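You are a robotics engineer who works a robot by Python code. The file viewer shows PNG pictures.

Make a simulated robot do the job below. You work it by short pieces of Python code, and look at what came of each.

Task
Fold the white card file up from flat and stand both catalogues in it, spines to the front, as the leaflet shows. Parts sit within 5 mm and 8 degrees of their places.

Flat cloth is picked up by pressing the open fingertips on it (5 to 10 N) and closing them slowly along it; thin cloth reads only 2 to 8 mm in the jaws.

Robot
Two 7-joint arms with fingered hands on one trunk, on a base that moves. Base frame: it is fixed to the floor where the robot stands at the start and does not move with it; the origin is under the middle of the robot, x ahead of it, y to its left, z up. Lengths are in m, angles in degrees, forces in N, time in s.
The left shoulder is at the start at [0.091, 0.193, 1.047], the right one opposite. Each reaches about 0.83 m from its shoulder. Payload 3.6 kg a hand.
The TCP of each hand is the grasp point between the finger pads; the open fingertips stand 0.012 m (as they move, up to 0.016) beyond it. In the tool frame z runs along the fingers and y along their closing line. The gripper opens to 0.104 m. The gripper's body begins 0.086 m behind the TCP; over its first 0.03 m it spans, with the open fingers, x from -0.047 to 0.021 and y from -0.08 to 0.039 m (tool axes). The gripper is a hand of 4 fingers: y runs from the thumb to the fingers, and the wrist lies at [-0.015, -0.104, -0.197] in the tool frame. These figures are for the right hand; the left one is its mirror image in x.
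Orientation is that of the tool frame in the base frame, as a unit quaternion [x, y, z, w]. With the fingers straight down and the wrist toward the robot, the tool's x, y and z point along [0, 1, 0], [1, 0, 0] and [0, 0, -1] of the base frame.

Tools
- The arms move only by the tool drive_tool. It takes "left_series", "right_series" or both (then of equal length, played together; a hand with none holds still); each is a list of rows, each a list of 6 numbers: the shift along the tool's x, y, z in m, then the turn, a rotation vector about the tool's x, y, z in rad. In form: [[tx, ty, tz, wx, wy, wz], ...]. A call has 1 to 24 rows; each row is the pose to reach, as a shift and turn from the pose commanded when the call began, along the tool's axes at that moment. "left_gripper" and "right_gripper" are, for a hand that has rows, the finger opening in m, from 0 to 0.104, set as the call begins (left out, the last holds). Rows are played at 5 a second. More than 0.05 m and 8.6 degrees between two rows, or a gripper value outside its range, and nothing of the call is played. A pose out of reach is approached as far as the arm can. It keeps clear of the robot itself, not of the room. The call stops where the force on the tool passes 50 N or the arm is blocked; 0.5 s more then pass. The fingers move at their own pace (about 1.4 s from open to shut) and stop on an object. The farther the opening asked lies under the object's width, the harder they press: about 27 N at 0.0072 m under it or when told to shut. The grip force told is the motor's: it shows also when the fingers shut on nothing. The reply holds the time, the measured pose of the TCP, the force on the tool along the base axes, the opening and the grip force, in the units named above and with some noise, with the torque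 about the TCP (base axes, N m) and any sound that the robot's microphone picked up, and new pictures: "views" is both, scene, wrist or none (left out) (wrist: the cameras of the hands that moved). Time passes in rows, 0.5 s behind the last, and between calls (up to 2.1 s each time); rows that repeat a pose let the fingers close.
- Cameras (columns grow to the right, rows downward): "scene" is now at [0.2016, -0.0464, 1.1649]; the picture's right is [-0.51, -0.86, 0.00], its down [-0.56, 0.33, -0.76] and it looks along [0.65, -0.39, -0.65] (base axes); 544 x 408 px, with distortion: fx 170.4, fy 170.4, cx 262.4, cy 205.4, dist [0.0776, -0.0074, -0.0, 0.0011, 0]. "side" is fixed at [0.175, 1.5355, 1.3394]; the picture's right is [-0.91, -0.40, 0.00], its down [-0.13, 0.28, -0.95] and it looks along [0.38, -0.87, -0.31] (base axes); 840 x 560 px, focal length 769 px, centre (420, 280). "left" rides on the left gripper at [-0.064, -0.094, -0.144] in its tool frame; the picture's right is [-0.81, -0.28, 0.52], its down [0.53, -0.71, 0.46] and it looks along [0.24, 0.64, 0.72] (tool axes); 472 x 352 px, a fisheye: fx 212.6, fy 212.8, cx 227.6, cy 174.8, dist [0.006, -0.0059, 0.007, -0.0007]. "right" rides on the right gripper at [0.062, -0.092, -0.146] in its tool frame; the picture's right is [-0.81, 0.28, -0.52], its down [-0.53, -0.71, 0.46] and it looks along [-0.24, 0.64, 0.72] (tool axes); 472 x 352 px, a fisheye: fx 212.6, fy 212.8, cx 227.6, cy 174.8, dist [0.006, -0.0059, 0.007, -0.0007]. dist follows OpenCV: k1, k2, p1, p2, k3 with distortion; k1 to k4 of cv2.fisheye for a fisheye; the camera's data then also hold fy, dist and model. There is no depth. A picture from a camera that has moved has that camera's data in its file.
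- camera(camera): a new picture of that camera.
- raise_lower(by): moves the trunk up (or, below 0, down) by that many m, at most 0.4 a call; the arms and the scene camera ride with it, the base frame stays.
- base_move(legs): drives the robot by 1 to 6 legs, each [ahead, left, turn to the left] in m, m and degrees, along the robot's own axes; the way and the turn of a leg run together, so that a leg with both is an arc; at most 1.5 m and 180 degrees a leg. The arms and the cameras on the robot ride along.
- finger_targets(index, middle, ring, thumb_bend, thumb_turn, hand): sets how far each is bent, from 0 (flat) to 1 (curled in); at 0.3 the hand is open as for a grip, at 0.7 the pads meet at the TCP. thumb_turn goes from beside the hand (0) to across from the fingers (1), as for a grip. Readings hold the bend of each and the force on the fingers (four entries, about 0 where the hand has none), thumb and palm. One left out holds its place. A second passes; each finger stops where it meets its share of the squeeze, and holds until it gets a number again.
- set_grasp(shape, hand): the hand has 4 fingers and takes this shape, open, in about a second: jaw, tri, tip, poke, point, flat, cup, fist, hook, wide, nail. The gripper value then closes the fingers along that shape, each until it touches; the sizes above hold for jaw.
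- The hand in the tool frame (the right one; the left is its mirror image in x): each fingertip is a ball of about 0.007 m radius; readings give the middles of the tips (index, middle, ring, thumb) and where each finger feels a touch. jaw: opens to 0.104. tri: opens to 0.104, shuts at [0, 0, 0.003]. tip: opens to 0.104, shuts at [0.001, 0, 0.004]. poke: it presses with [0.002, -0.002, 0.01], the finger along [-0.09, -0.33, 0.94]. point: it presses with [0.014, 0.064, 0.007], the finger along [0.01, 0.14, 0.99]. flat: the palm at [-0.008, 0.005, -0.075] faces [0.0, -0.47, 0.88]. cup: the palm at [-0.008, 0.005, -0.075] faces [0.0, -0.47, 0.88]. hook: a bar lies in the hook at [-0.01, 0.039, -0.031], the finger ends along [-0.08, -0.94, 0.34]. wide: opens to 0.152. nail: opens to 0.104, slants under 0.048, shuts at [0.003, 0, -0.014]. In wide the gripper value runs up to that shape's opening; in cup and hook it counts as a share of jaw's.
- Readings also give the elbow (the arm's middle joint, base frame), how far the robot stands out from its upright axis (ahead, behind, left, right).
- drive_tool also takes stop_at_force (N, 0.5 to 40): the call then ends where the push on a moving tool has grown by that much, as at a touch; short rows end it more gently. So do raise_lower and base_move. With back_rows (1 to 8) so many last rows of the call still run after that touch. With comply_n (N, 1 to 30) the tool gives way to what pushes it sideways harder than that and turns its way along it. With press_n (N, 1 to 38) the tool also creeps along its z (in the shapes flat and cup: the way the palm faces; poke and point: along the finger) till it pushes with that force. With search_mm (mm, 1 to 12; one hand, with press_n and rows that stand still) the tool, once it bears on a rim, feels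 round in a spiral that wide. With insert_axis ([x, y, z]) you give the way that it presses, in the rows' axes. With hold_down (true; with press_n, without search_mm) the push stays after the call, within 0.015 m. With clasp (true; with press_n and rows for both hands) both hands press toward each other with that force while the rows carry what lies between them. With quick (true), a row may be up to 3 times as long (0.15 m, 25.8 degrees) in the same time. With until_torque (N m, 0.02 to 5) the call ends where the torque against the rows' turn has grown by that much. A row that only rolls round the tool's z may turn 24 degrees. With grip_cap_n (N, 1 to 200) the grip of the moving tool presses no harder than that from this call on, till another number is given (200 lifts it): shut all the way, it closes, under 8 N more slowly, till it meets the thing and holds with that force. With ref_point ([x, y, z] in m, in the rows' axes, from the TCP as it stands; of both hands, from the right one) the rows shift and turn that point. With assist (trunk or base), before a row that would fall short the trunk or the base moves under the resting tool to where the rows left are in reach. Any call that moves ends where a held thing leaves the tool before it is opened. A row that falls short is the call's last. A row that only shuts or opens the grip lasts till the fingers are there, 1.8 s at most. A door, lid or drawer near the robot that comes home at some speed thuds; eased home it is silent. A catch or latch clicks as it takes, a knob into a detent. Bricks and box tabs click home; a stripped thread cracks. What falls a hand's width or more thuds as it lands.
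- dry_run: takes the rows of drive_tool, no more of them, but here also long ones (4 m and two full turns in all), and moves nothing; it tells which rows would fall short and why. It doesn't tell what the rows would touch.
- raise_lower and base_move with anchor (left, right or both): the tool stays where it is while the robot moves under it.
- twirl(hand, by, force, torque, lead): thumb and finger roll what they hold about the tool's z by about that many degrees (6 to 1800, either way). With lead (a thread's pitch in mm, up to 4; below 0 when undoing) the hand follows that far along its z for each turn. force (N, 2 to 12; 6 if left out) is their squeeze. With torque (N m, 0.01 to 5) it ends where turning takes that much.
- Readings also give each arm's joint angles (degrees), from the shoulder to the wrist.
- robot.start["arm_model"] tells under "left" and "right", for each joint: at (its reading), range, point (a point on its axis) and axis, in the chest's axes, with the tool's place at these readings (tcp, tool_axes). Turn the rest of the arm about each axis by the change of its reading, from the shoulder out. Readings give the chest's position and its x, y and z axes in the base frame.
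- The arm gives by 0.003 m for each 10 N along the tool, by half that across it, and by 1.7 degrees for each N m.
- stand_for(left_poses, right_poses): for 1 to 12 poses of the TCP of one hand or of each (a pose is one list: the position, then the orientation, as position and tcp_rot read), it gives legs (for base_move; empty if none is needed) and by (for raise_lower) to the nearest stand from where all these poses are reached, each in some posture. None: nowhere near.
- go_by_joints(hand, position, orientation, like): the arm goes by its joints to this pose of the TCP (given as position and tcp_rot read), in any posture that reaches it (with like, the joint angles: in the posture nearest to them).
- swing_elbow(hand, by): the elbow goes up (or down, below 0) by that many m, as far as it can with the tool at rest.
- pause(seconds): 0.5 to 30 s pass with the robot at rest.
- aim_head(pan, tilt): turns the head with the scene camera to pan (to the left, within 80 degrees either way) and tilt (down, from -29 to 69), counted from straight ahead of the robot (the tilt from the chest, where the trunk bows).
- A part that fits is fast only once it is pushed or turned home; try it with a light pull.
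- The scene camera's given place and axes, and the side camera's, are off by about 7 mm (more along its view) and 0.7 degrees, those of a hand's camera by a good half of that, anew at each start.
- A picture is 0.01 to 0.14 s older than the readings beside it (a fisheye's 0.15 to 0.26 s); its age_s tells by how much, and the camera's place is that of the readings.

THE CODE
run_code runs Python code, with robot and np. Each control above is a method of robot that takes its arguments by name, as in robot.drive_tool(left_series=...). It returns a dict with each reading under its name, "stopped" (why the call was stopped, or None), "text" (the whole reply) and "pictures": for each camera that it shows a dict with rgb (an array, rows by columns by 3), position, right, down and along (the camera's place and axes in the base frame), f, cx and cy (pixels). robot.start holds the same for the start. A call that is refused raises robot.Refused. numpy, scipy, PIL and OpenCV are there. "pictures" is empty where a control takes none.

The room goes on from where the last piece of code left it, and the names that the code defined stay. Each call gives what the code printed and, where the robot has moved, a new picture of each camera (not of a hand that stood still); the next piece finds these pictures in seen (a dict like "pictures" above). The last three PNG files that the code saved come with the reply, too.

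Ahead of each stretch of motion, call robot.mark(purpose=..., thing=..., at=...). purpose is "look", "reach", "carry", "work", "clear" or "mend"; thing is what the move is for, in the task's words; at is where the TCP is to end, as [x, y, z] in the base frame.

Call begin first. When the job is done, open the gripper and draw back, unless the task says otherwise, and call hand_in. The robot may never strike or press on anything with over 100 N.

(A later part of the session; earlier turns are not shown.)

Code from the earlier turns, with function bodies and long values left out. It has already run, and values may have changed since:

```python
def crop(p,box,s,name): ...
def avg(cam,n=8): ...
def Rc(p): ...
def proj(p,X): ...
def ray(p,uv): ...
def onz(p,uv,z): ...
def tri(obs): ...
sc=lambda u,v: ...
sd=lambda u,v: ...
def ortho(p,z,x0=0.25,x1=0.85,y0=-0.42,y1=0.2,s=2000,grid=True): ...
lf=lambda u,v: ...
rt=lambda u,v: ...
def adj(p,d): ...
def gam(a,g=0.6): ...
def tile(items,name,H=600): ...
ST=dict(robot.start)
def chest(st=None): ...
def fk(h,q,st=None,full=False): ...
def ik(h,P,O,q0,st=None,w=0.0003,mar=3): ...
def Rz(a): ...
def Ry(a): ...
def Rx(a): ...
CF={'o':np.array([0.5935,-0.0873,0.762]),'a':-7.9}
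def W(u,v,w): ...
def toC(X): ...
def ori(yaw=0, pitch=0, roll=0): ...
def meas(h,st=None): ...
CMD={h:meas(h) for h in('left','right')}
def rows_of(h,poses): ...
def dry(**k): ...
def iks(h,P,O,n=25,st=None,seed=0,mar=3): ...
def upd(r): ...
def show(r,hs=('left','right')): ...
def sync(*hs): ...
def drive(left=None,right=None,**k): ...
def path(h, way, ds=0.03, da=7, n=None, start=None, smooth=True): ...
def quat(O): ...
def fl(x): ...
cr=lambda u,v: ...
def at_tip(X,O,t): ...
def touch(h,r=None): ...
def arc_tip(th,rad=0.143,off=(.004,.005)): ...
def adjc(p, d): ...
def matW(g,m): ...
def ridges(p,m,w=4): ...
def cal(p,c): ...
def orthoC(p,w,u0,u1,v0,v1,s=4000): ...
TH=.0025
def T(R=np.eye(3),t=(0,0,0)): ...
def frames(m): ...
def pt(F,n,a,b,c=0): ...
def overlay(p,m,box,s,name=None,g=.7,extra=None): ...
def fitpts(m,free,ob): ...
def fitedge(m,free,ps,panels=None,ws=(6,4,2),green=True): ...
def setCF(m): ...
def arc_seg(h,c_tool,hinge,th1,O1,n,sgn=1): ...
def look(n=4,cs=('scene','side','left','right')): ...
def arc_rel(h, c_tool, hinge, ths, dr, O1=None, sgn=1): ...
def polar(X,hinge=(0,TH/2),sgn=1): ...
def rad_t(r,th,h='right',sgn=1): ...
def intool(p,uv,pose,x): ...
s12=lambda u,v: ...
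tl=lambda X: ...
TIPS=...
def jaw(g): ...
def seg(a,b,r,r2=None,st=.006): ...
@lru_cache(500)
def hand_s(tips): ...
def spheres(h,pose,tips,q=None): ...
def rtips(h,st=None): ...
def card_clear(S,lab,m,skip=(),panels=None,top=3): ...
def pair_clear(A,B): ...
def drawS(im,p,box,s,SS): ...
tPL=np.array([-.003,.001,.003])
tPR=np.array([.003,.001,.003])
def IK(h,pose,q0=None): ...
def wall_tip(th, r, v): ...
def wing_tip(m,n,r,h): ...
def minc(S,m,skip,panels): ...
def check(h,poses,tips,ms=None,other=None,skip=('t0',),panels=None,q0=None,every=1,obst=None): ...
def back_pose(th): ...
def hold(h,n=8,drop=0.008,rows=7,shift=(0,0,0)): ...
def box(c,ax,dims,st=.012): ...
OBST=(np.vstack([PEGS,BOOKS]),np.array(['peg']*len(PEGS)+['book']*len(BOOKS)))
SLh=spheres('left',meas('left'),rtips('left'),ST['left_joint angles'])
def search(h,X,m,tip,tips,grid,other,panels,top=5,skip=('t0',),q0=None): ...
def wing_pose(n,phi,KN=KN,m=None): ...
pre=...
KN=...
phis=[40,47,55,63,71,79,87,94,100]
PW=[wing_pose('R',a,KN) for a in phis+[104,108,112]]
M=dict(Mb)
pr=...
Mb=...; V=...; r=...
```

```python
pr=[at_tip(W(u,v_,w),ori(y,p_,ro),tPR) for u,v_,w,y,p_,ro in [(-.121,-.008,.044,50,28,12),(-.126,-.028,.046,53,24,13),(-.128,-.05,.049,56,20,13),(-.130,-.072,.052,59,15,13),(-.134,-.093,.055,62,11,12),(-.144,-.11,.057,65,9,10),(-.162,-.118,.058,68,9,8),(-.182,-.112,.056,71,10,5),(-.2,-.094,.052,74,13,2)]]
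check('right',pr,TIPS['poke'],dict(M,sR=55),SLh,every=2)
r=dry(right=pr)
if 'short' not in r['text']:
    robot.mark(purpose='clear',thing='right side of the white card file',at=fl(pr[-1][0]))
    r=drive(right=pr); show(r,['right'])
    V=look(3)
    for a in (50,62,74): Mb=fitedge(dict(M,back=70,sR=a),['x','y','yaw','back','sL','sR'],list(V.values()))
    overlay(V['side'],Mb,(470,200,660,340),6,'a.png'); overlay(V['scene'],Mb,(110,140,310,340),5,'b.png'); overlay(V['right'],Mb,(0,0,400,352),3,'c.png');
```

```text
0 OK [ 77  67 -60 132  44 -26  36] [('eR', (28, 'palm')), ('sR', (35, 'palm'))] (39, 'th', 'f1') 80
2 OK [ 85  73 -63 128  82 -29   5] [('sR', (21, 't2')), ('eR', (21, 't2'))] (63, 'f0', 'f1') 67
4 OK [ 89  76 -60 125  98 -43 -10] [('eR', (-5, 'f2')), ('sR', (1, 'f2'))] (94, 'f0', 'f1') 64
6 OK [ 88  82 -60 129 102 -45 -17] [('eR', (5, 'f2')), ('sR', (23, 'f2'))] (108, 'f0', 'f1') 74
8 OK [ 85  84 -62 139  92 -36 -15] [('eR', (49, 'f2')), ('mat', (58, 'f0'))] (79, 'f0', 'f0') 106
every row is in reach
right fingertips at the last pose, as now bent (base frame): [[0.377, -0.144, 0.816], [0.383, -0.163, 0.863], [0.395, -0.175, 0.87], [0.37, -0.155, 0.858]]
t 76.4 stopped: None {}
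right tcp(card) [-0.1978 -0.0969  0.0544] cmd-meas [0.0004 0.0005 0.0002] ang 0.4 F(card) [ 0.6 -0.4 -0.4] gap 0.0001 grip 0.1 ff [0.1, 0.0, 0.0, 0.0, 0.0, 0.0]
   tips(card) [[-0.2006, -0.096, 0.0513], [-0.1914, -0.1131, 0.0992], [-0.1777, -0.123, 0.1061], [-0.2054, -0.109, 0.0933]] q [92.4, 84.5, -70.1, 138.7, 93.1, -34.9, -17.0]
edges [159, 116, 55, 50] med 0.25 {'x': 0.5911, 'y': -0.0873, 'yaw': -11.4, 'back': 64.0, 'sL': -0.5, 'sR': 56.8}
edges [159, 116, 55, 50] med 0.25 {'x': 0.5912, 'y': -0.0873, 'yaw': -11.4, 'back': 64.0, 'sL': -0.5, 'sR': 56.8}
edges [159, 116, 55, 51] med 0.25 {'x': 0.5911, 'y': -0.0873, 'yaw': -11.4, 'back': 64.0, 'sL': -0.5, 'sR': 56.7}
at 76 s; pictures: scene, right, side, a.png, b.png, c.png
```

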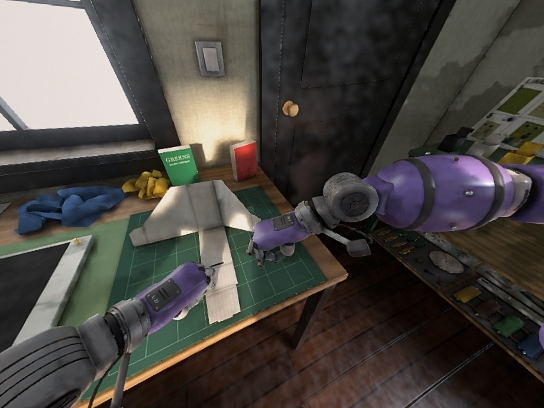

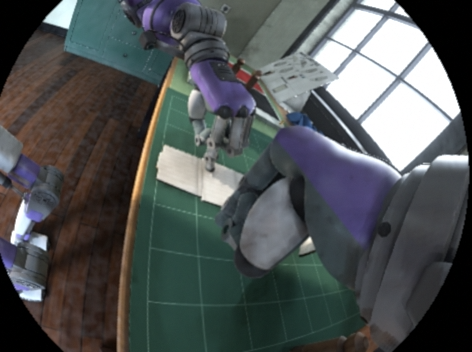

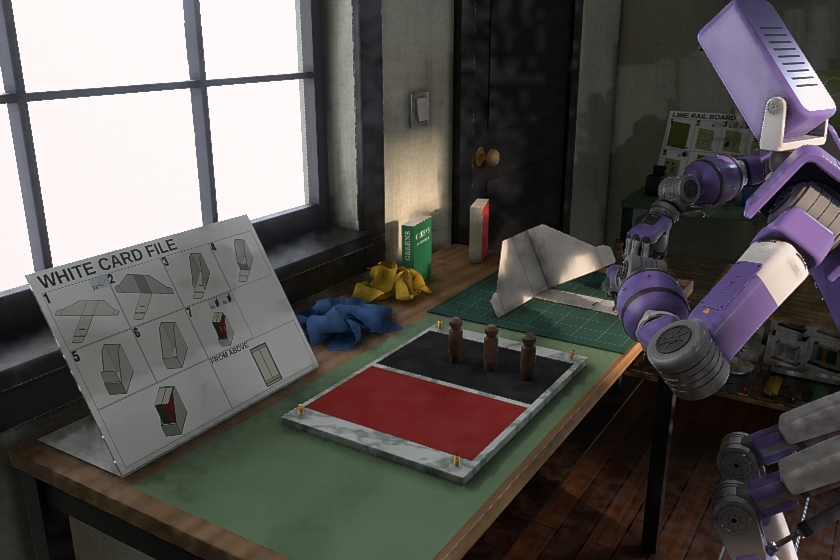

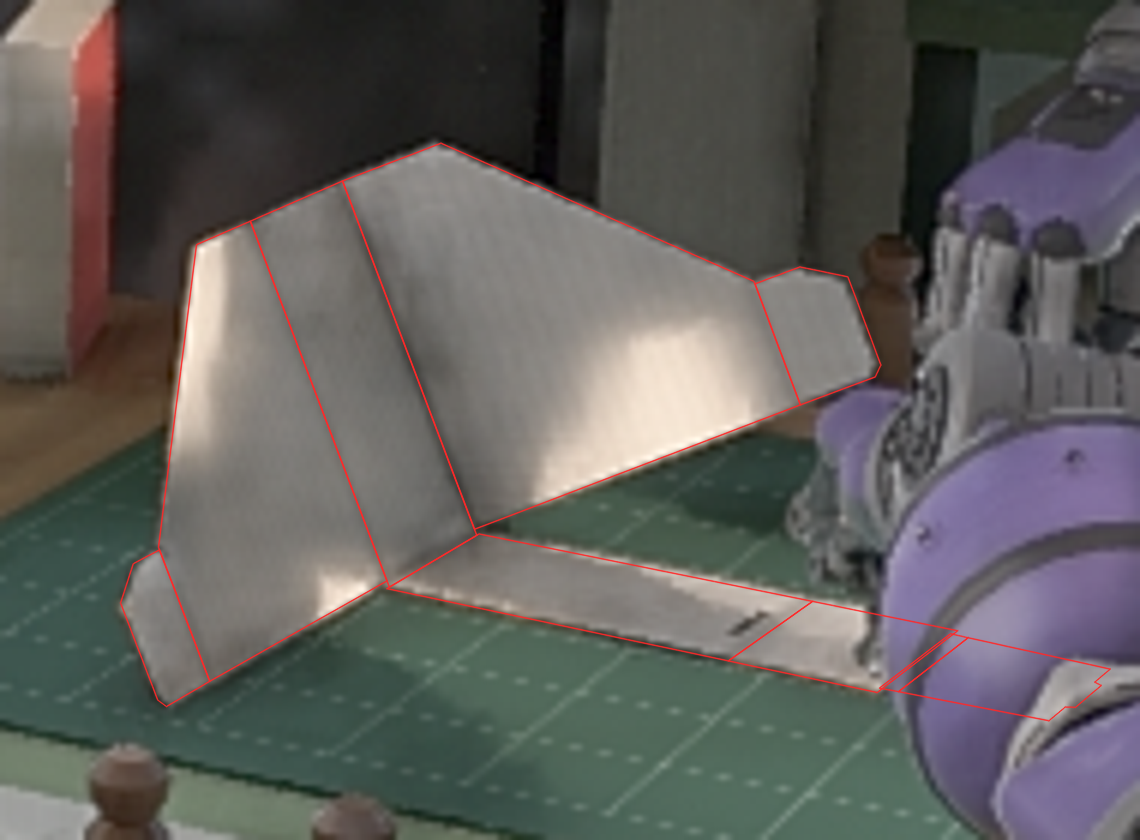

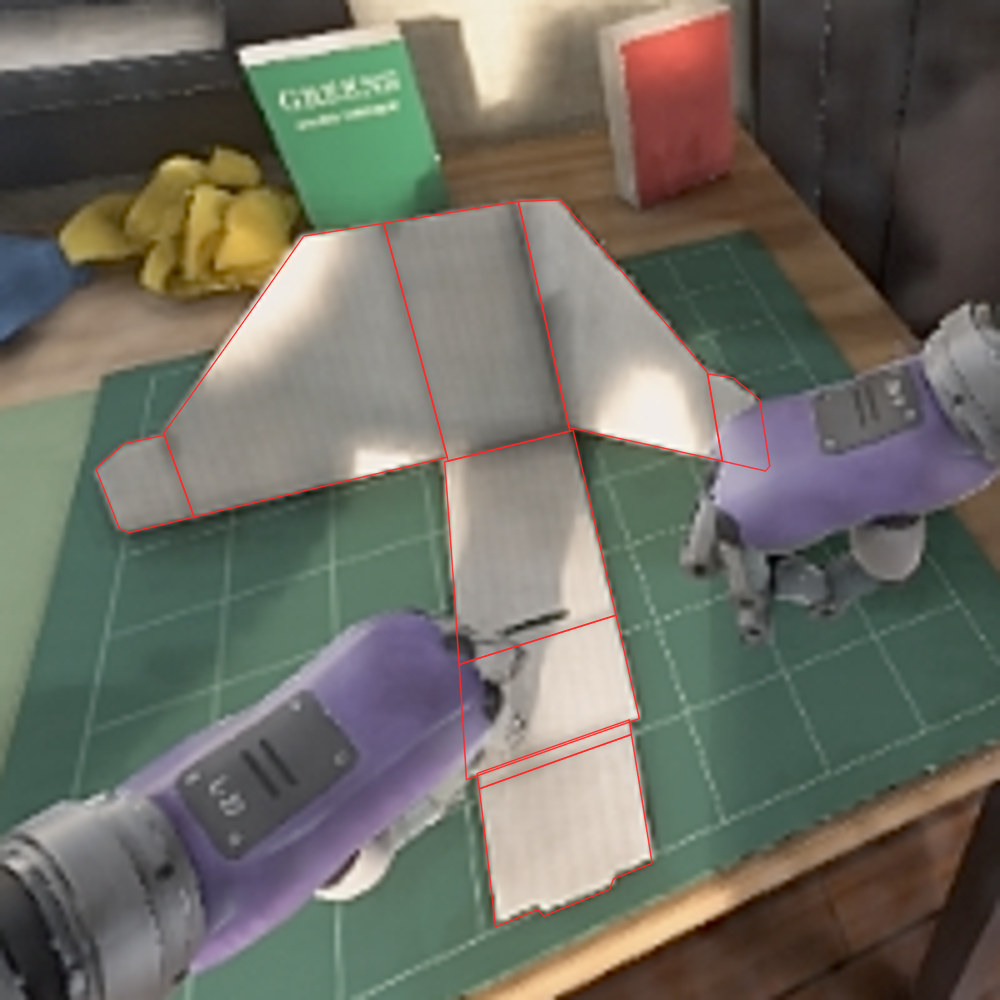

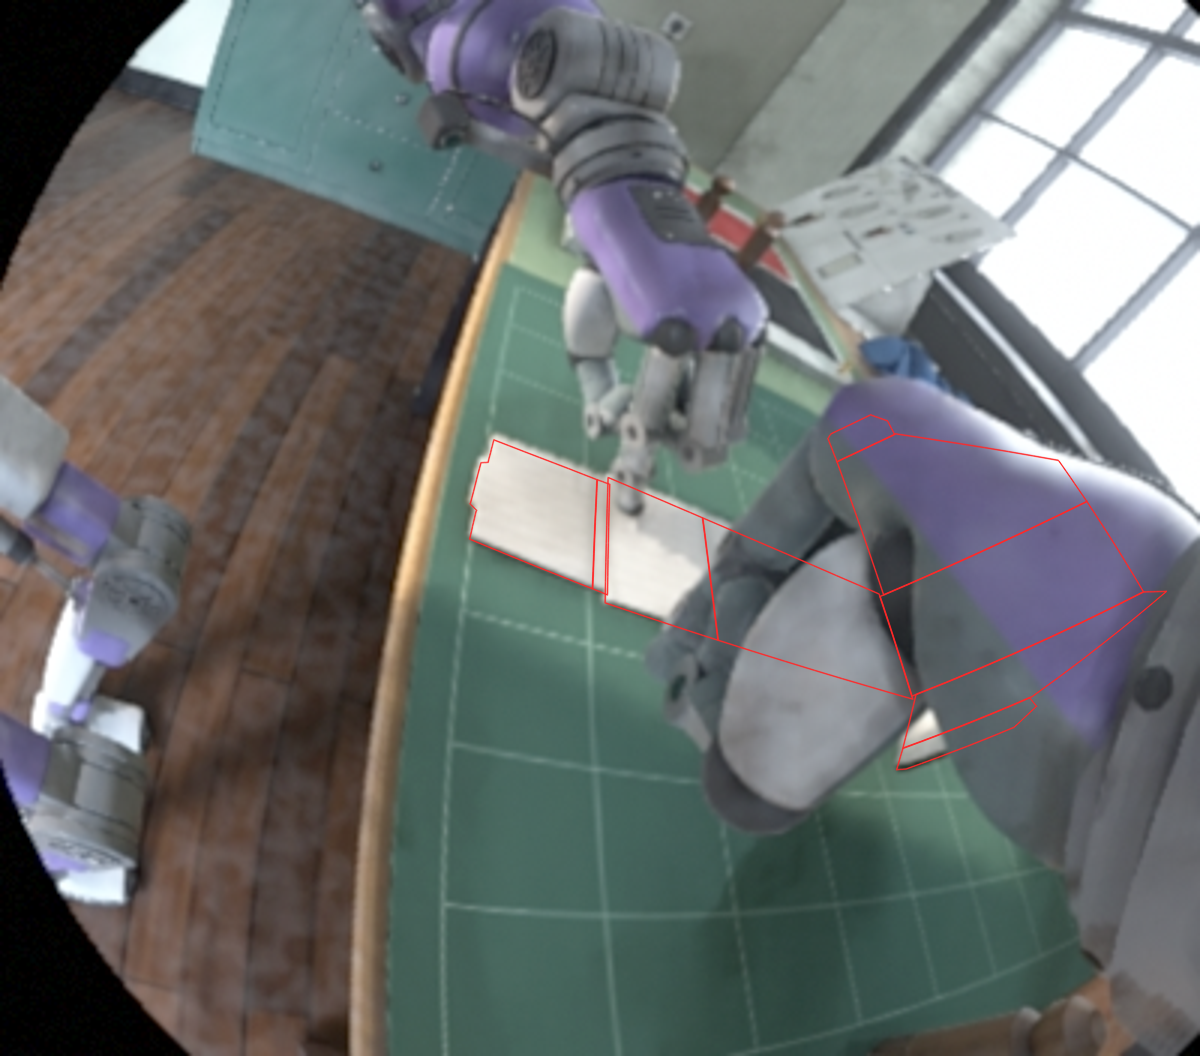

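```python
M=dict(Mb); setCF(M); sync('right')
OR=ori(80,23,-8); HOLD_R=at_tip(W(-.226,-.006,.0095),OR,tPR); q,ok,pts=IK('right',HOLD_R); SRh=spheres('right',HOLD_R,TIPS['poke'],q); print(ok,q.round(0),pts[3],card_clear(*SRh,M,skip=['t0']),pair_clear(SRh,OBST))
KL=np.array([[0,.036,.130,28,-6,20],[25,.036,.130,32,-6,21],[50,.037,.129,38,-2,22],[75,.038,.128,46,10,20],[95,.039,.128,52,22,15],[120,.040,.127,56,32,4]])
phis=list(np.arange(0,121,15.)); PW=[wing_pose('L',a,KL) for a in phis]
check('left',[x[0] for x in PW],TIPS['poke'],[x[1] for x in PW],SRh)
pre=path('left',[(CMD['left'][0]+[0,0,.035],CMD['left'][1]),at_tip(W(-.13,.11,.085),ori(-50,12,0),tPL),at_tip(W(-.02,.165,.10),ori(-30,2,-6),tPL),at_tip(W(.035,.17,.085),ori(-24,0,-10),tPL),at_tip(W(.048,.168,.042),ori(-24,-2,-13),tPL)],ds=.026,da=6); print(len(pre))
check('left',pre,TIPS['poke'],M,SRh,skip=(),every=2)
r=dry(left=pre+[x[0] for x in PW][:24-len(pre)])
```

```text
False [ 72.  68. -66. 142.  43. -28.   9.] [ 0.1814 -0.4727  0.9412] [('flap', (11, 'th')), ('mat', (13, 'th')), ('rim', (29, 'f0'))] (140, 'arm', 'peg')
0 OK [ 99  25 -49  66  78 -76  -4] [('eL', (2, 'th')), ('sL', (5, 'th'))] (246, 'th', 'f2') 95
1 OK [ 96  30 -48  77  80 -78  -1] [('eL', (0, 'th')), ('sL', (6, 'th'))] (222, 'th', 'f2') 82
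2 OK [ 92  34 -47  86  81 -78   2] [('eL', (-1, 'th')), ('sL', (8, 'f0'))] (195, 'th', 'f2') 79
3 OK [ 89  36 -46  94  82 -76   2] [('eL', (2, 'th')), ('sL', (4, 'f0'))] (164, 't0', 'f2') 81
4 OK [ 85  37 -45 101  83 -72   1] [('sL', (0, 'f0')), ('eL', (7, 'th'))] (130, 't0', 'f2') 86
5 OK [ 81  37 -44 106  83 -67  -3] [('sL', (-4, 'f0')), ('eL', (5, 'f0'))] (98, 't0', 'f2') 94
6 OK [ 76  35 -43 111  81 -59  -9] [('sL', (-6, 'f0')), ('eL', (1, 'f0'))] (72, 't0', 'f2') 105
7 OK [ 73  33 -44 114  75 -53 -12] [('sL', (-6, 'f0')), ('eL', (-1, 'f0'))] (51, 'th', 'f2') 121
8 OK [ 71  29 -46 114  66 -47 -13] [('sL', (-5, 'f0')), ('eL', (-2, 'f0'))] (45, 'th', 'f2') 141
15
0 OK [ 73  46 -59 134  45 -43   1] [('front', (18, 't0')), ('rim', (18, 't0'))] (-1, 'f0', 'f2') 153
2 OK [ 80  48 -56 132  57 -49   3] [('front', (46, 't0')), ('mat', (47, 't0'))] (42, 'f0', 'f2') 139
4 OK [ 87  49 -54 126  69 -56   2] [('mat', (67, 't0')), ('base', (81, 't0'))] (92, 'f0', 'f2') 129
6 OK [ 93  47 -53 117  74 -63   3] [('mat', (81, 't0')), ('base', (111, 't0'))] (141, 't0', 'f2') 120
8 OK [ 98  42 -54 106  74 -67   6] [('sL', (76, 'f2')), ('mat', (87, 't0'))] (186, 'th', 'f2') 114
10 OK [103  37 -55  92  74 -71   7] [('sL', (51, 'f0')), ('eL', (58, 't0'))] (229, 'th', 'f2') 115
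12 OK [106  29 -56  76  74 -70   5] [('sL', (20, 't0')), ('eL', (30, 't0'))] (254, 'cam', 'f2') 112
14 OK [104  24 -56  64  76 -68  -2] [('sL', (9, 'th')), ('eL', (10, 'th'))] (254, 'cam', 'f2') 109
every row is in reach
left fingertips at the last pose, as now bent (base frame): [[0.48, -0.086, 0.81], [0.481, -0.05, 0.848], [0.494, -0.038, 0.852], [0.468, -0.059, 0.845]]
at 76 s; pictures: scene, side
```

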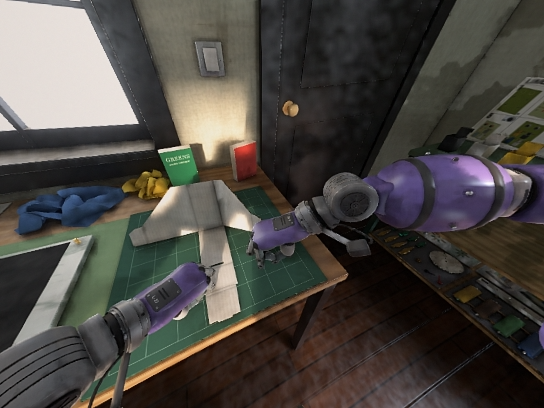

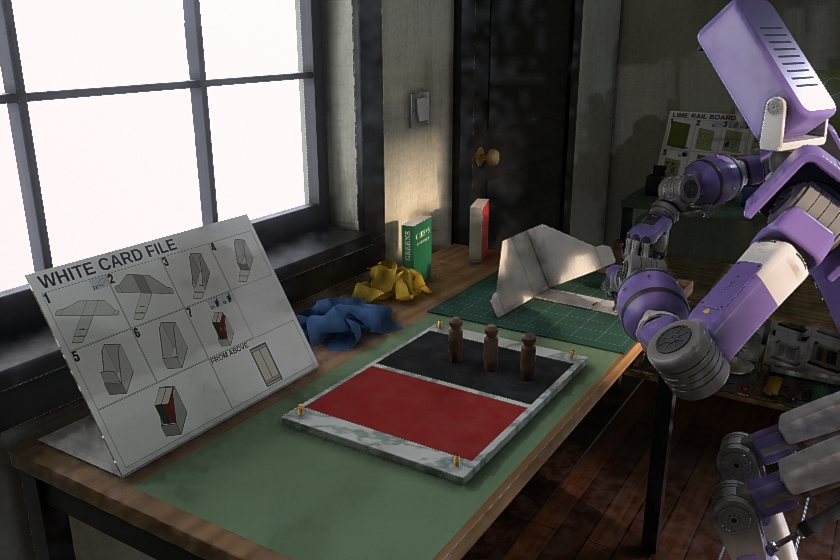

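```python
def wide(g):
    if g<=.104: return jaw(g)
    s=(g-.104)/.048; a=np.array(jaw(.104)); b=a+np.array([[0,.026,-.016]]*3+[[0,-.025,-.016]]); return ((1-s)*a+s*b).round(4).tolist()
def clamp_pose(m,r_,h_,lean,dv=0):
    K=frames(m)['back']; return ((K@np.array([h_,dv,r_,1]))[:3],Rz(CF['a'])@Ry(90-m['back'])@Rz(-CF['a'])@ori(-90,0,lean))
for y,p_,ro in [(92,20,0),(100,22,0),(92,20,8),(105,22,-5)]:
    H=at_tip(W(-.226,-.004,.0095),ori(y,p_,ro),tPR); q,ok,pts=IK('right',H); S=spheres('right',H,TIPS['poke'],q); print((y,p_,ro),ok,q.round(0),pts[3].round(2),card_clear(*S,M,skip=['t0'],top=1),pair_clear(S,OBST))
    for lean in (25,40):
        m=dict(M,back=88,sL=90,sR=90); C=clamp_pose(m,.088,.066,lean); ql,okl,_=IK('left',C); Sl=spheres('left',C,jaw(.077),ql); print('   clamp',lean,okl,ql.round(0),pair_clear(Sl,S),card_clear(*Sl,m,skip=['t0','t1','t2','t3'],top=2))
```

```text
(92, 20, 0) True [ 88.  66. -75. 132.  90. -32. -29.] [ 0.22 -0.46  0.96] [('flap', (13, 'th'))] (93, 'wrist', 'peg')
   clamp 25 True [100.  25. -64. 107.  71. -67. -36.] (49, 'palm', 'palm') [('sR', (-1, 'f1')), ('sL', (3, 'th'))]
   clamp 40 True [ 97.  29. -67. 117.  55. -59. -32.] (27, 'palm', 'palm') [('sR', (0, 'f1')), ('sL', (3, 'th'))]
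(100, 22, 0) True [ 85.  63. -70. 127. 106. -38. -48.] [ 0.22 -0.46  0.95] [('flap', (12, 'th'))] (72, 'wrist', 'peg')
   clamp 25 True [100.  25. -64. 107.  71. -67. -36.] (45, 'palm', 'palm') [('sR', (-1, 'f1')), ('sL', (3, 'th'))]
   clamp 40 True [ 97.  29. -67. 117.  55. -59. -32.] (24, 'palm', 'palm') [('sR', (0, 'f1')), ('sL', (3, 'th'))]
(92, 20, 8) True [ 87.  63. -72. 126. 104. -38. -37.] [ 0.23 -0.46  0.95] [('flap', (14, 'th'))] (71, 'wrist', 'peg')
   clamp 25 True [100.  25. -64. 107.  71. -67. -36.] (41, 'palm', 'palm') [('sR', (-1, 'f1')), ('sL', (3, 'th'))]
   clamp 40 True [ 97.  29. -67. 117.  55. -59. -32.] (20, 'palm', 'palm') [('sR', (0, 'f1')), ('sL', (3, 'th'))]
(105, 22, -5) True [ 85.  63. -70. 128. 106. -38. -54.] [ 0.22 -0.46  0.95] [('flap', (12, 'th'))] (74, 'wrist', 'peg')
   clamp 25 True [100.  25. -64. 107.  71. -67. -36.] (48, 'palm', 'palm') [('sR', (-1, 'f1')), ('sL', (3, 'th'))]
   clamp 40 True [ 97.  29. -67. 117.  55. -59. -32.] (27, 'palm', 'palm') [('sR', (0, 'f1')), ('sL', (3, 'th'))]
at 76 s; pictures: none, as the robot has not moved
```

```python
OR=ori(95,21,0); HOLD_R=at_tip(W(-.225,-.003,.0095),OR,tPR)
pr=path('right',[at_tip(W(-.21,-.075,.046),ori(82,15,1),tPR),at_tip(W(-.223,-.02,.032),ori(93,20,0),tPR),(HOLD_R[0]+[0,0,.010],OR)],n=len(pre))
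print([pair_clear(spheres('left',a,TIPS['poke']),spheres('right',b,TIPS['poke']))[0] for a,b in zip(pre,pr)])
r=dry(left=pre,right=pr)
if 'short' not in r['text']:
    robot.mark(purpose='reach',thing='left side and front flap of the white card file',at=fl(pre[-1][0]))
    r=drive(left=pre,right=pr); show(r)
    robot.mark(purpose='work',thing='hold down the white card file',at=fl(HOLD_R[0]))
    r=hold('right',22,drop=.008,rows=7); show(r,['right'])
    V=look(3)
    Mb=fitedge(M,['x','y','yaw','back','sL','sR'],list(V.values()))
    overlay(V['scene'],Mb,(110,140,310,340),5,'b.png'); overlay(V['left'],Mb,(70,0,472,352),3,'c.png');
```

```text
[67, 70, 86, 105, 125, 145, 160, 177, 195, 210, 227, 229, 236, 234, 231]
every row is in reach
left fingertips at the last pose, as now bent (base frame): [[0.674, 0.068, 0.801], [0.682, 0.09, 0.849], [0.69, 0.105, 0.853], [0.673, 0.076, 0.846]]
right fingertips at the last pose, as now bent (base frame): [[0.37, -0.047, 0.783], [0.38, -0.069, 0.829], [0.395, -0.078, 0.835], [0.365, -0.066, 0.823]]
t 79.8 stopped: None {}
left tcp(card) [0.048  0.1727 0.0407] cmd-meas [ 0.0007 -0.001   0.0036] ang 0.5 F(card) [-0.5 -0.  -1.2] gap 0.0 grip 0.1 ff [0.0, 0.1, 0.1, 0.0, 0.0, 0.0]
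   tips(card) [[0.0469, 0.1688, 0.038], [0.0541, 0.1908, 0.085], [0.0582, 0.2077, 0.0891], [0.0482, 0.1758, 0.0818]] q [103.6, 24.7, -55.9, 64.7, 74.9, -68.0, -1.5]
right tcp(card) [-0.2207 -0.0061  0.0225] cmd-meas [-0.0011  0.0013 -0.0006] ang 0.3 F(card) [-0.6  0.7 -0.3] gap 0.0001 grip 0.0 ff [0.0, 0.0, 0.1, 0.1, 0.0, 0.0]
   tips(card) [[-0.2235, -0.0058, 0.0194], [-0.21, -0.025, 0.0654], [-0.1939, -0.0306, 0.072], [-0.2245, -0.0251, 0.0591]] q [90.5, 65.6, -75.3, 131.3, 97.9, -33.3, -36.1]
t 81.7 stopped: None {}
right tcp(card) [-0.2208 -0.0048  0.0113] cmd-meas [-0.0011  0.     -0.0106] ang 0.9 F(card) [-2.1 -3.1 22. ] gap 0.0001 grip 0.0 ff [22.2, 0.0, 0.0, 0.0, 0.0, 0.0]
   tips(card) [[-0.2231, -0.0034, 0.0083], [-0.2101, -0.0244, 0.0538], [-0.194, -0.0301, 0.0603], [-0.2245, -0.0244, 0.0476]] q [88.5, 65.2, -75.4, 130.2, 98.2, -31.9, -38.5]
edges [158, 103, 118, 75] med 0.25 {'x': 0.5912, 'y': -0.086, 'yaw': -11.0, 'back': 63.7, 'sL': -0.6, 'sR': 56.9}
at 82 s; pictures: scene, right, left, side, b.png, c.png
```

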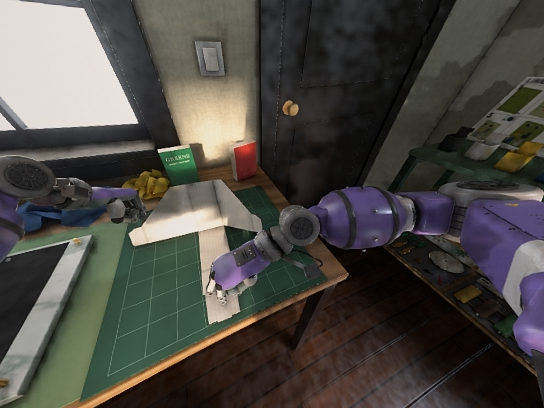

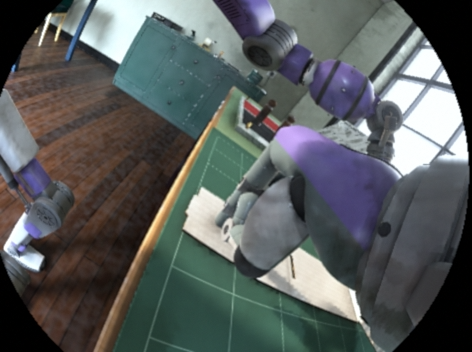

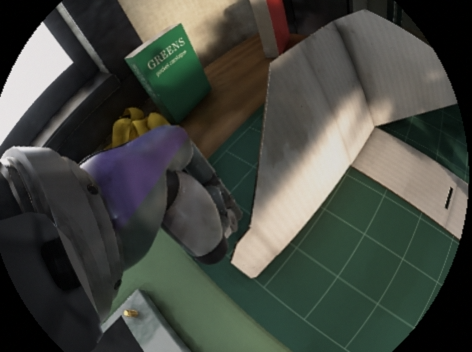

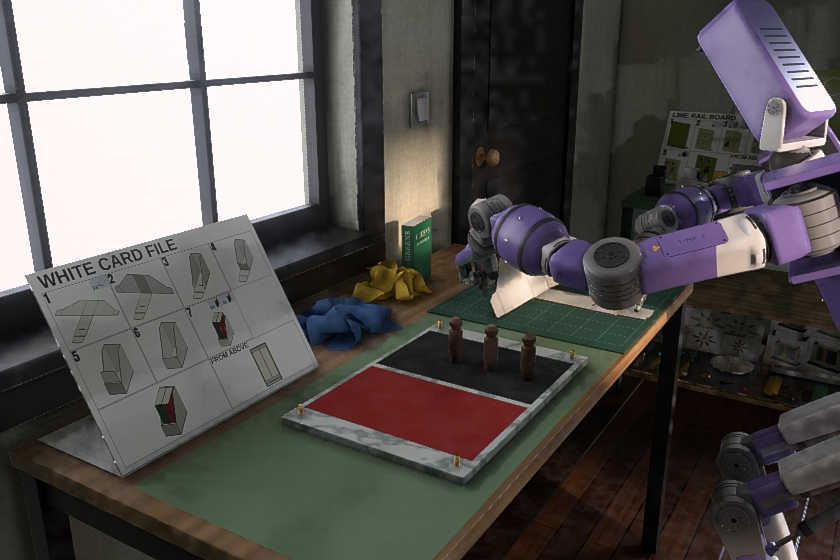

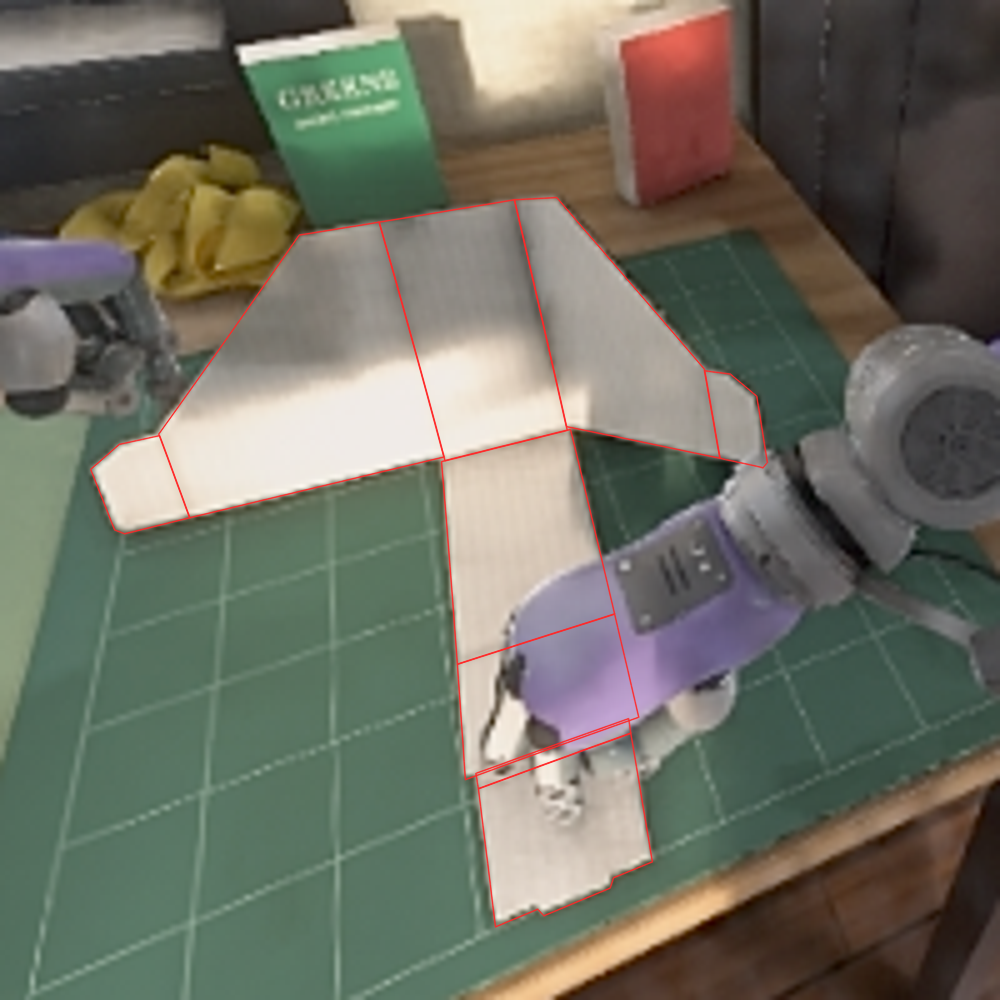

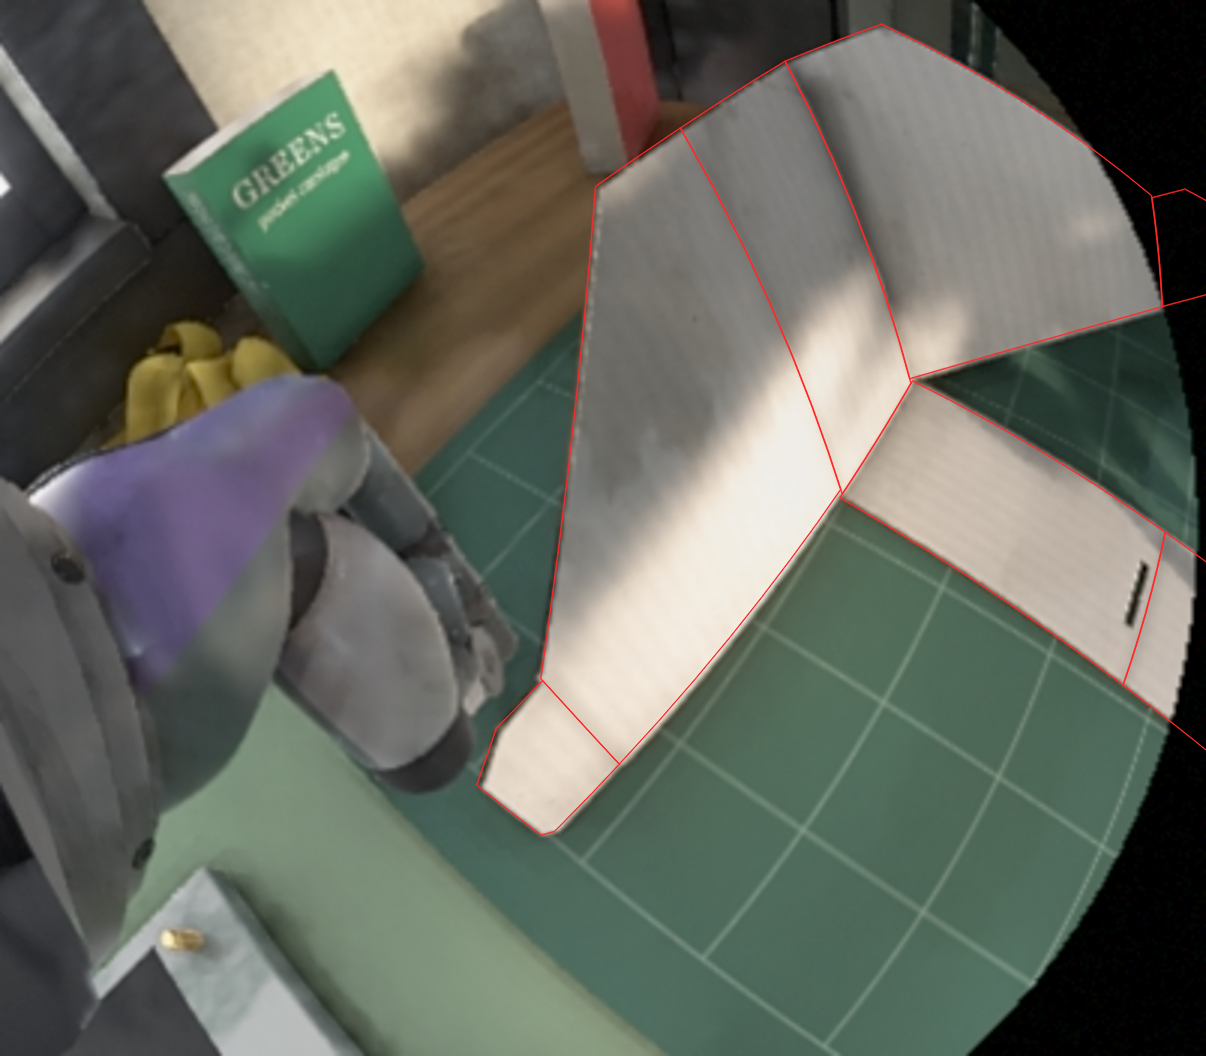

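```python
M=dict(Mb); setCF(M); sync('left')
SRh=spheres('right',meas('right'),rtips('right'),ST['right_joint angles'])
KL=np.array([[0,.030,.131,28,-7,23],[25,.030,.131,32,-7,24],[50,.032,.130,37,-2,25],[75,.034,.129,44,11,24],[95,.036,.129,50,23,18],[120,.038,.128,54,32,6]])
pl=[at_tip(W(.034,.168,.034),ori(-25,-4,-17),tPL),at_tip(W(.021,.168,.031),ori(-27,-6,-21),tPL)]+[wing_pose('L',a,KL)[0] for a in [0,5,11,18,26,34,42,50,58,66,74,82,90,97,103]]
r=dry(left=pl)
if 'short' not in r['text']:
    robot.mark(purpose='work',thing='fold the left side in',at=fl(wing_pose('L',113,KL)[0][0]))
    r=drive(left=pl); show(r); print(touch('left',r))
    if not r['stopped'] and max(r['left_finger forces'])<3:
        r=drive(left=[wing_pose('L',a,KL)[0] for a in (107,110,113)],stop_at_force=2.5); show(r); print(touch('left',r))
    V=look(3)
    Mb=fitedge(dict(M,back=80,sL=114),['x','y','yaw','back','sL','sR'],list(V.values()))
    overlay(V['side'],Mb,(470,200,660,340),6,'a.png'); overlay(V['scene'],Mb,(110,140,310,340),5,'b.png'); overlay(V['left'],Mb,(70,0,472,352),3,'c.png');
```

```text
every row is in reach
left fingertips at the last pose, as now bent (base frame): [[0.473, -0.047, 0.809], [0.483, -0.014, 0.847], [0.497, -0.002, 0.849], [0.47, -0.023, 0.846]]
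t 86.3 stopped: None {}
left tcp(card) [-0.1228  0.0196  0.0464] cmd-meas [-0.0001 -0.0003  0.0011] ang 0.3 F(card) [-0.5  1.8 -0.6] gap 0.0 grip 0.0 ff [0.1, 0.8, 0.1, 0.0, 0.0, 0.1]
   tips(card) [[-0.1239, 0.0166, 0.0445], [-0.1204, 0.049, 0.0839], [-0.1105, 0.0641, 0.0857], [-0.1324, 0.0381, 0.082]] q [75.7, 36.7, -49.0, 113.3, 78.4, -47.3, -9.5]
right tcp(card) [-0.2206 -0.0056  0.0109] cmd-meas [-0.0011  0.001  -0.0102] ang 0.9 F(card) [-0.2 -4.4 21.7] gap 0.0001 grip 0.1 ff [21.7, 0.0, 0.1, 0.0, 0.0, 0.1]
   tips(card) [[-0.2227, -0.0037, 0.0086], [-0.2101, -0.0253, 0.0534], [-0.194, -0.0311, 0.0599], [-0.2245, -0.0252, 0.0472]] q [88.2, 65.3, -75.4, 130.0, 98.4, -31.7, -39.0]
[None, [-0.0946, 0.0092, 0.0847], None, None]
t 87.6 stopped: None {}
left tcp(card) [-0.1175 -0.0012  0.0461] cmd-meas [ 0.0004 -0.0011  0.0023] ang 0.1 F(card) [-0.   0.6  0.1] gap 0.0 grip 0.2 ff [0.0, 0.8, 0.1, 0.0, 0.1, 0.1]
   tips(card) [[-0.1183, -0.0042, 0.0442], [-0.1204, 0.0292, 0.0834], [-0.1095, 0.0434, 0.0864], [-0.1307, 0.0172, 0.0806]] q [74.5, 34.0, -50.1, 114.4, 71.0, -43.9, -8.8]
right tcp(card) [-0.2206 -0.0057  0.0108] cmd-meas [-0.0011  0.0011 -0.0101] ang 0.9 F(card) [-2.5 -4.5 20.8] gap 0.0001 grip 0.1 ff [21.5, 0.0, 0.0, 0.0, 0.1, 0.1]
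   tips(card) [[-0.2226, -0.0038, 0.0085], [-0.2101, -0.0254, 0.0533], [-0.194, -0.0312, 0.0598], [-0.2245, -0.0253, 0.0471]] q [88.2, 65.3, -75.4, 130.0, 98.4, -31.7, -39.0]
[None, [-0.0929, -0.0107, 0.0863], None, None]
edges [91, 23, 36, 67] med 0.24 {'x': 0.5922, 'y': -0.0873, 'yaw': -11.4, 'back': 78.5, 'sL': 114.2, 'sR': 56.1}
at 88 s; pictures: scene, left, side, a.png, b.png, c.png
```

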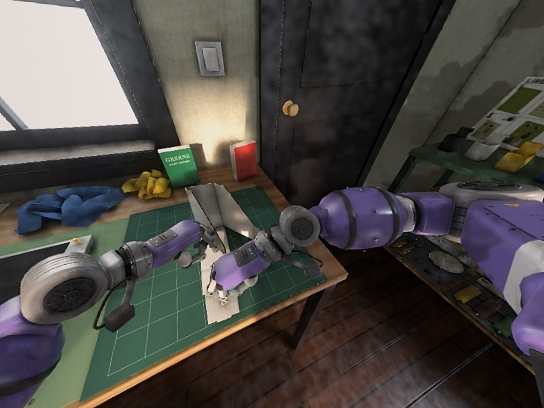

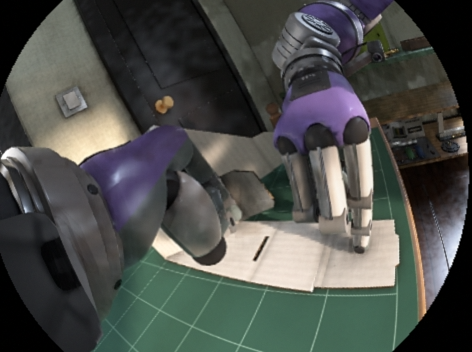

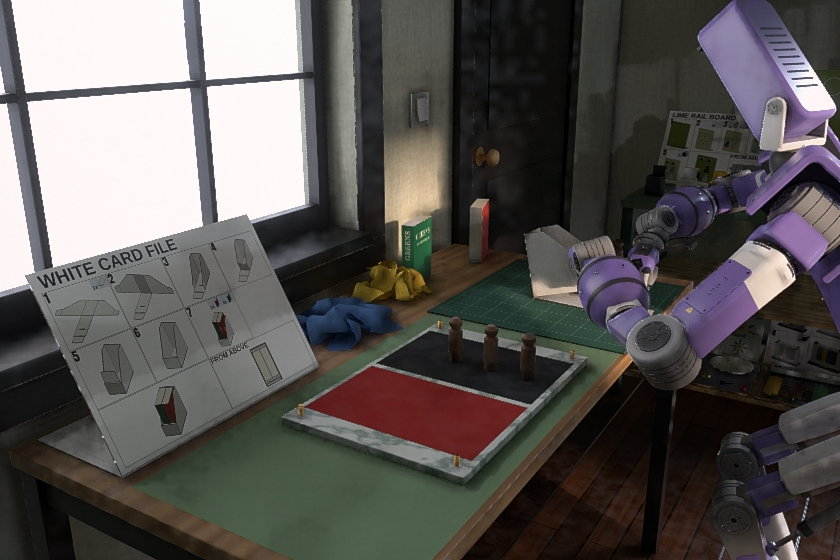

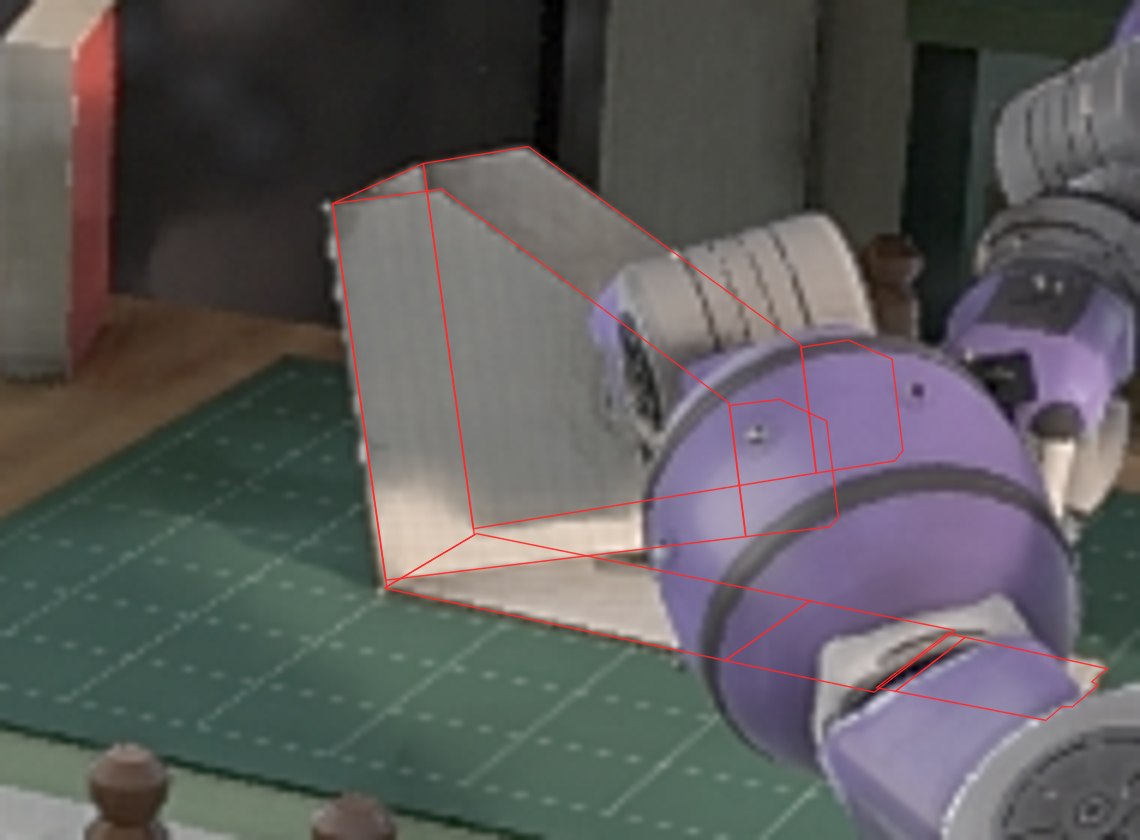

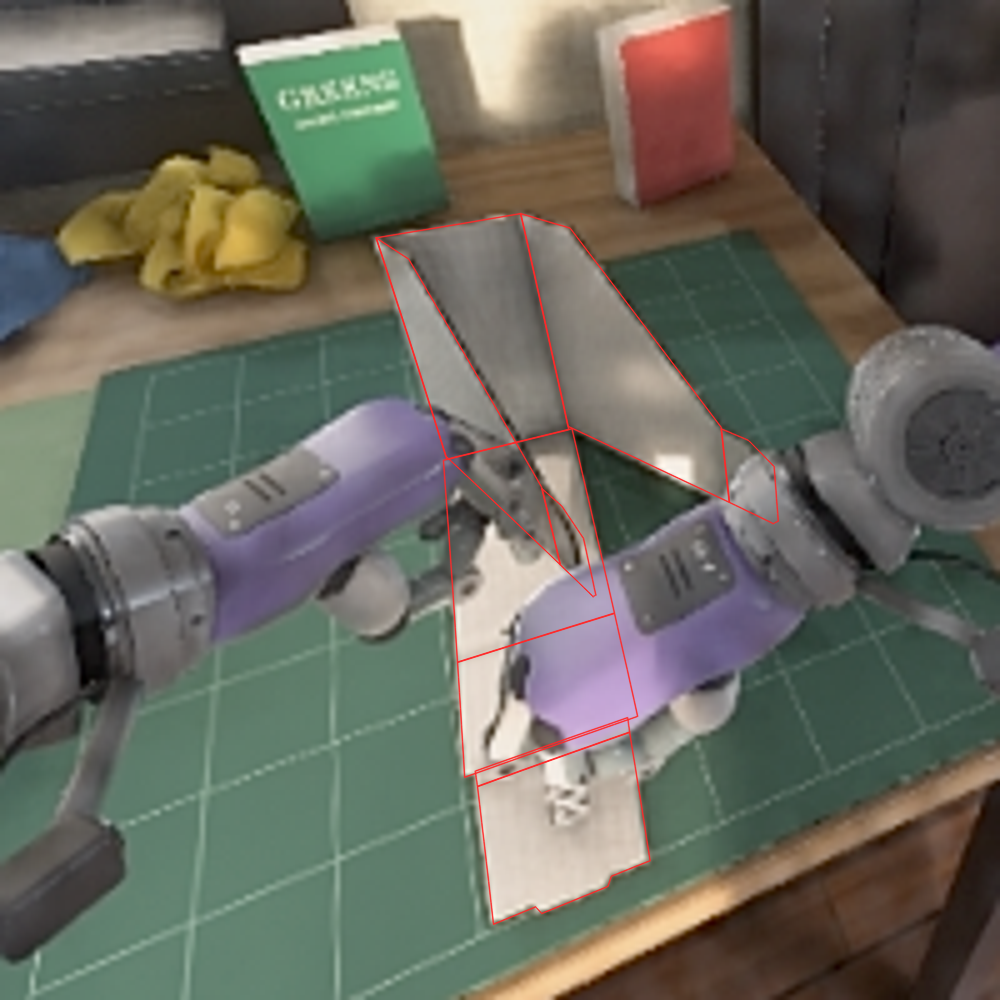

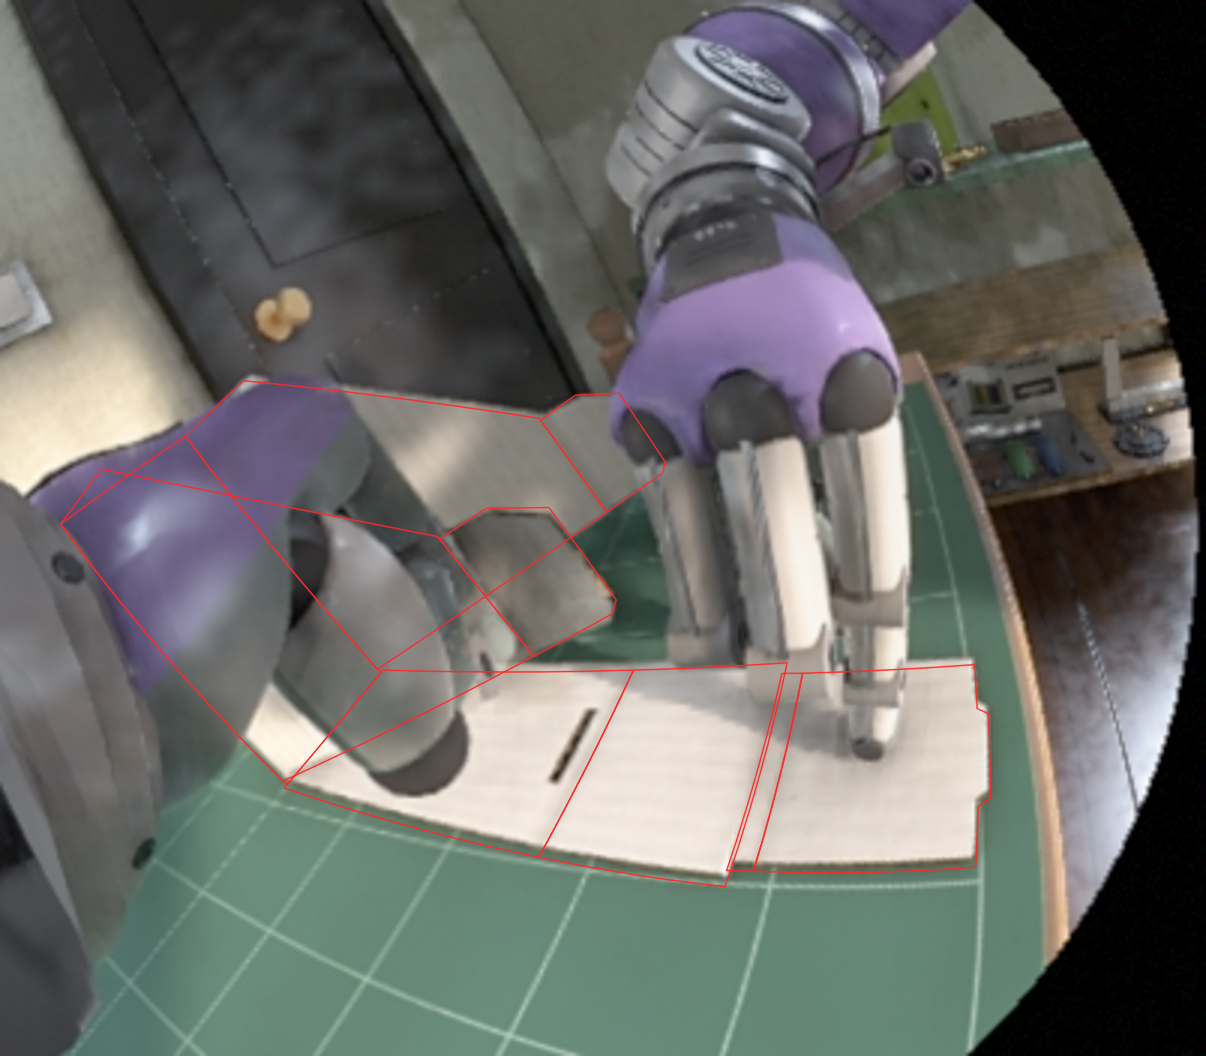

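```python
M=dict(Mb); setCF(M); sync('left')
def ear_tip(m,n,a,h_):
    s=1 if n=='L' else -1; return pt(frames(m),'e'+n,h_,s*a,-(.007+TH/2))
for e in (0,40,80,115):
    m=dict(M,back=84,sL=119,eL=e); X=ear_tip(m,'L',.024,.036); print(e,toC(X))
    search('left',X,m,tPL,TIPS['poke'],[(-110,-90,-70,-50,-30),(-20,-5,10,25),(-30,-15,0,15)],SRh,['back','sL','eL','sR','eR'],top=3)
```

```text
0 [-0.1359 -0.0319  0.0517]
   (('eL', (0, 'f0')), 13, 165, (-110, 25, 15)) [ 90  25 -58  94 109 -66 -72]
40 [-0.1273 -0.0469  0.0508]
   (('eL', (4, 'f0')), 20, 149, (-110, 25, 15)) [ 91  22 -59  92 108 -65 -72]
   (('eL', (4, 'f0')), 13, 137, (-110, 10, 15)) [ 96  19 -61  96  93 -71 -60]
   (('eL', (3, 'f0')), 18, 149, (-90, 25, 15)) [ 83  27 -55 108  84 -53 -44]
80 [-0.111  -0.0529  0.0491]
   (('sL', (5, 'th')), 20, 117, (-90, -5, 15)) [104  15 -70 101  72 -72 -27]
   (('eL', (4, 'f0')), 22, 120, (-70, -5, 15)) [104  14 -71 107  57 -76  -1]
   (('eL', (4, 'f0')), 17, 131, (-70, 10, 15)) [ 91  20 -63 114  52 -66  -5]
115 [-0.0966 -0.0483  0.0476]
   (('sL', (5, 'th')), 28, 120, (-50, -5, 15)) [104  11 -73 106  47 -84  20]
   (('sL', (4, 'f2')), 20, 134, (-50, 10, 15)) [ 87  15 -62 116  31 -78  15]
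   (('eL', (3, 'f0')), 13, 135, (-30, 10, 15)) [ 99  12 -77 116  23 -88  46]
at 88 s; pictures: none, as the robot has not moved
```

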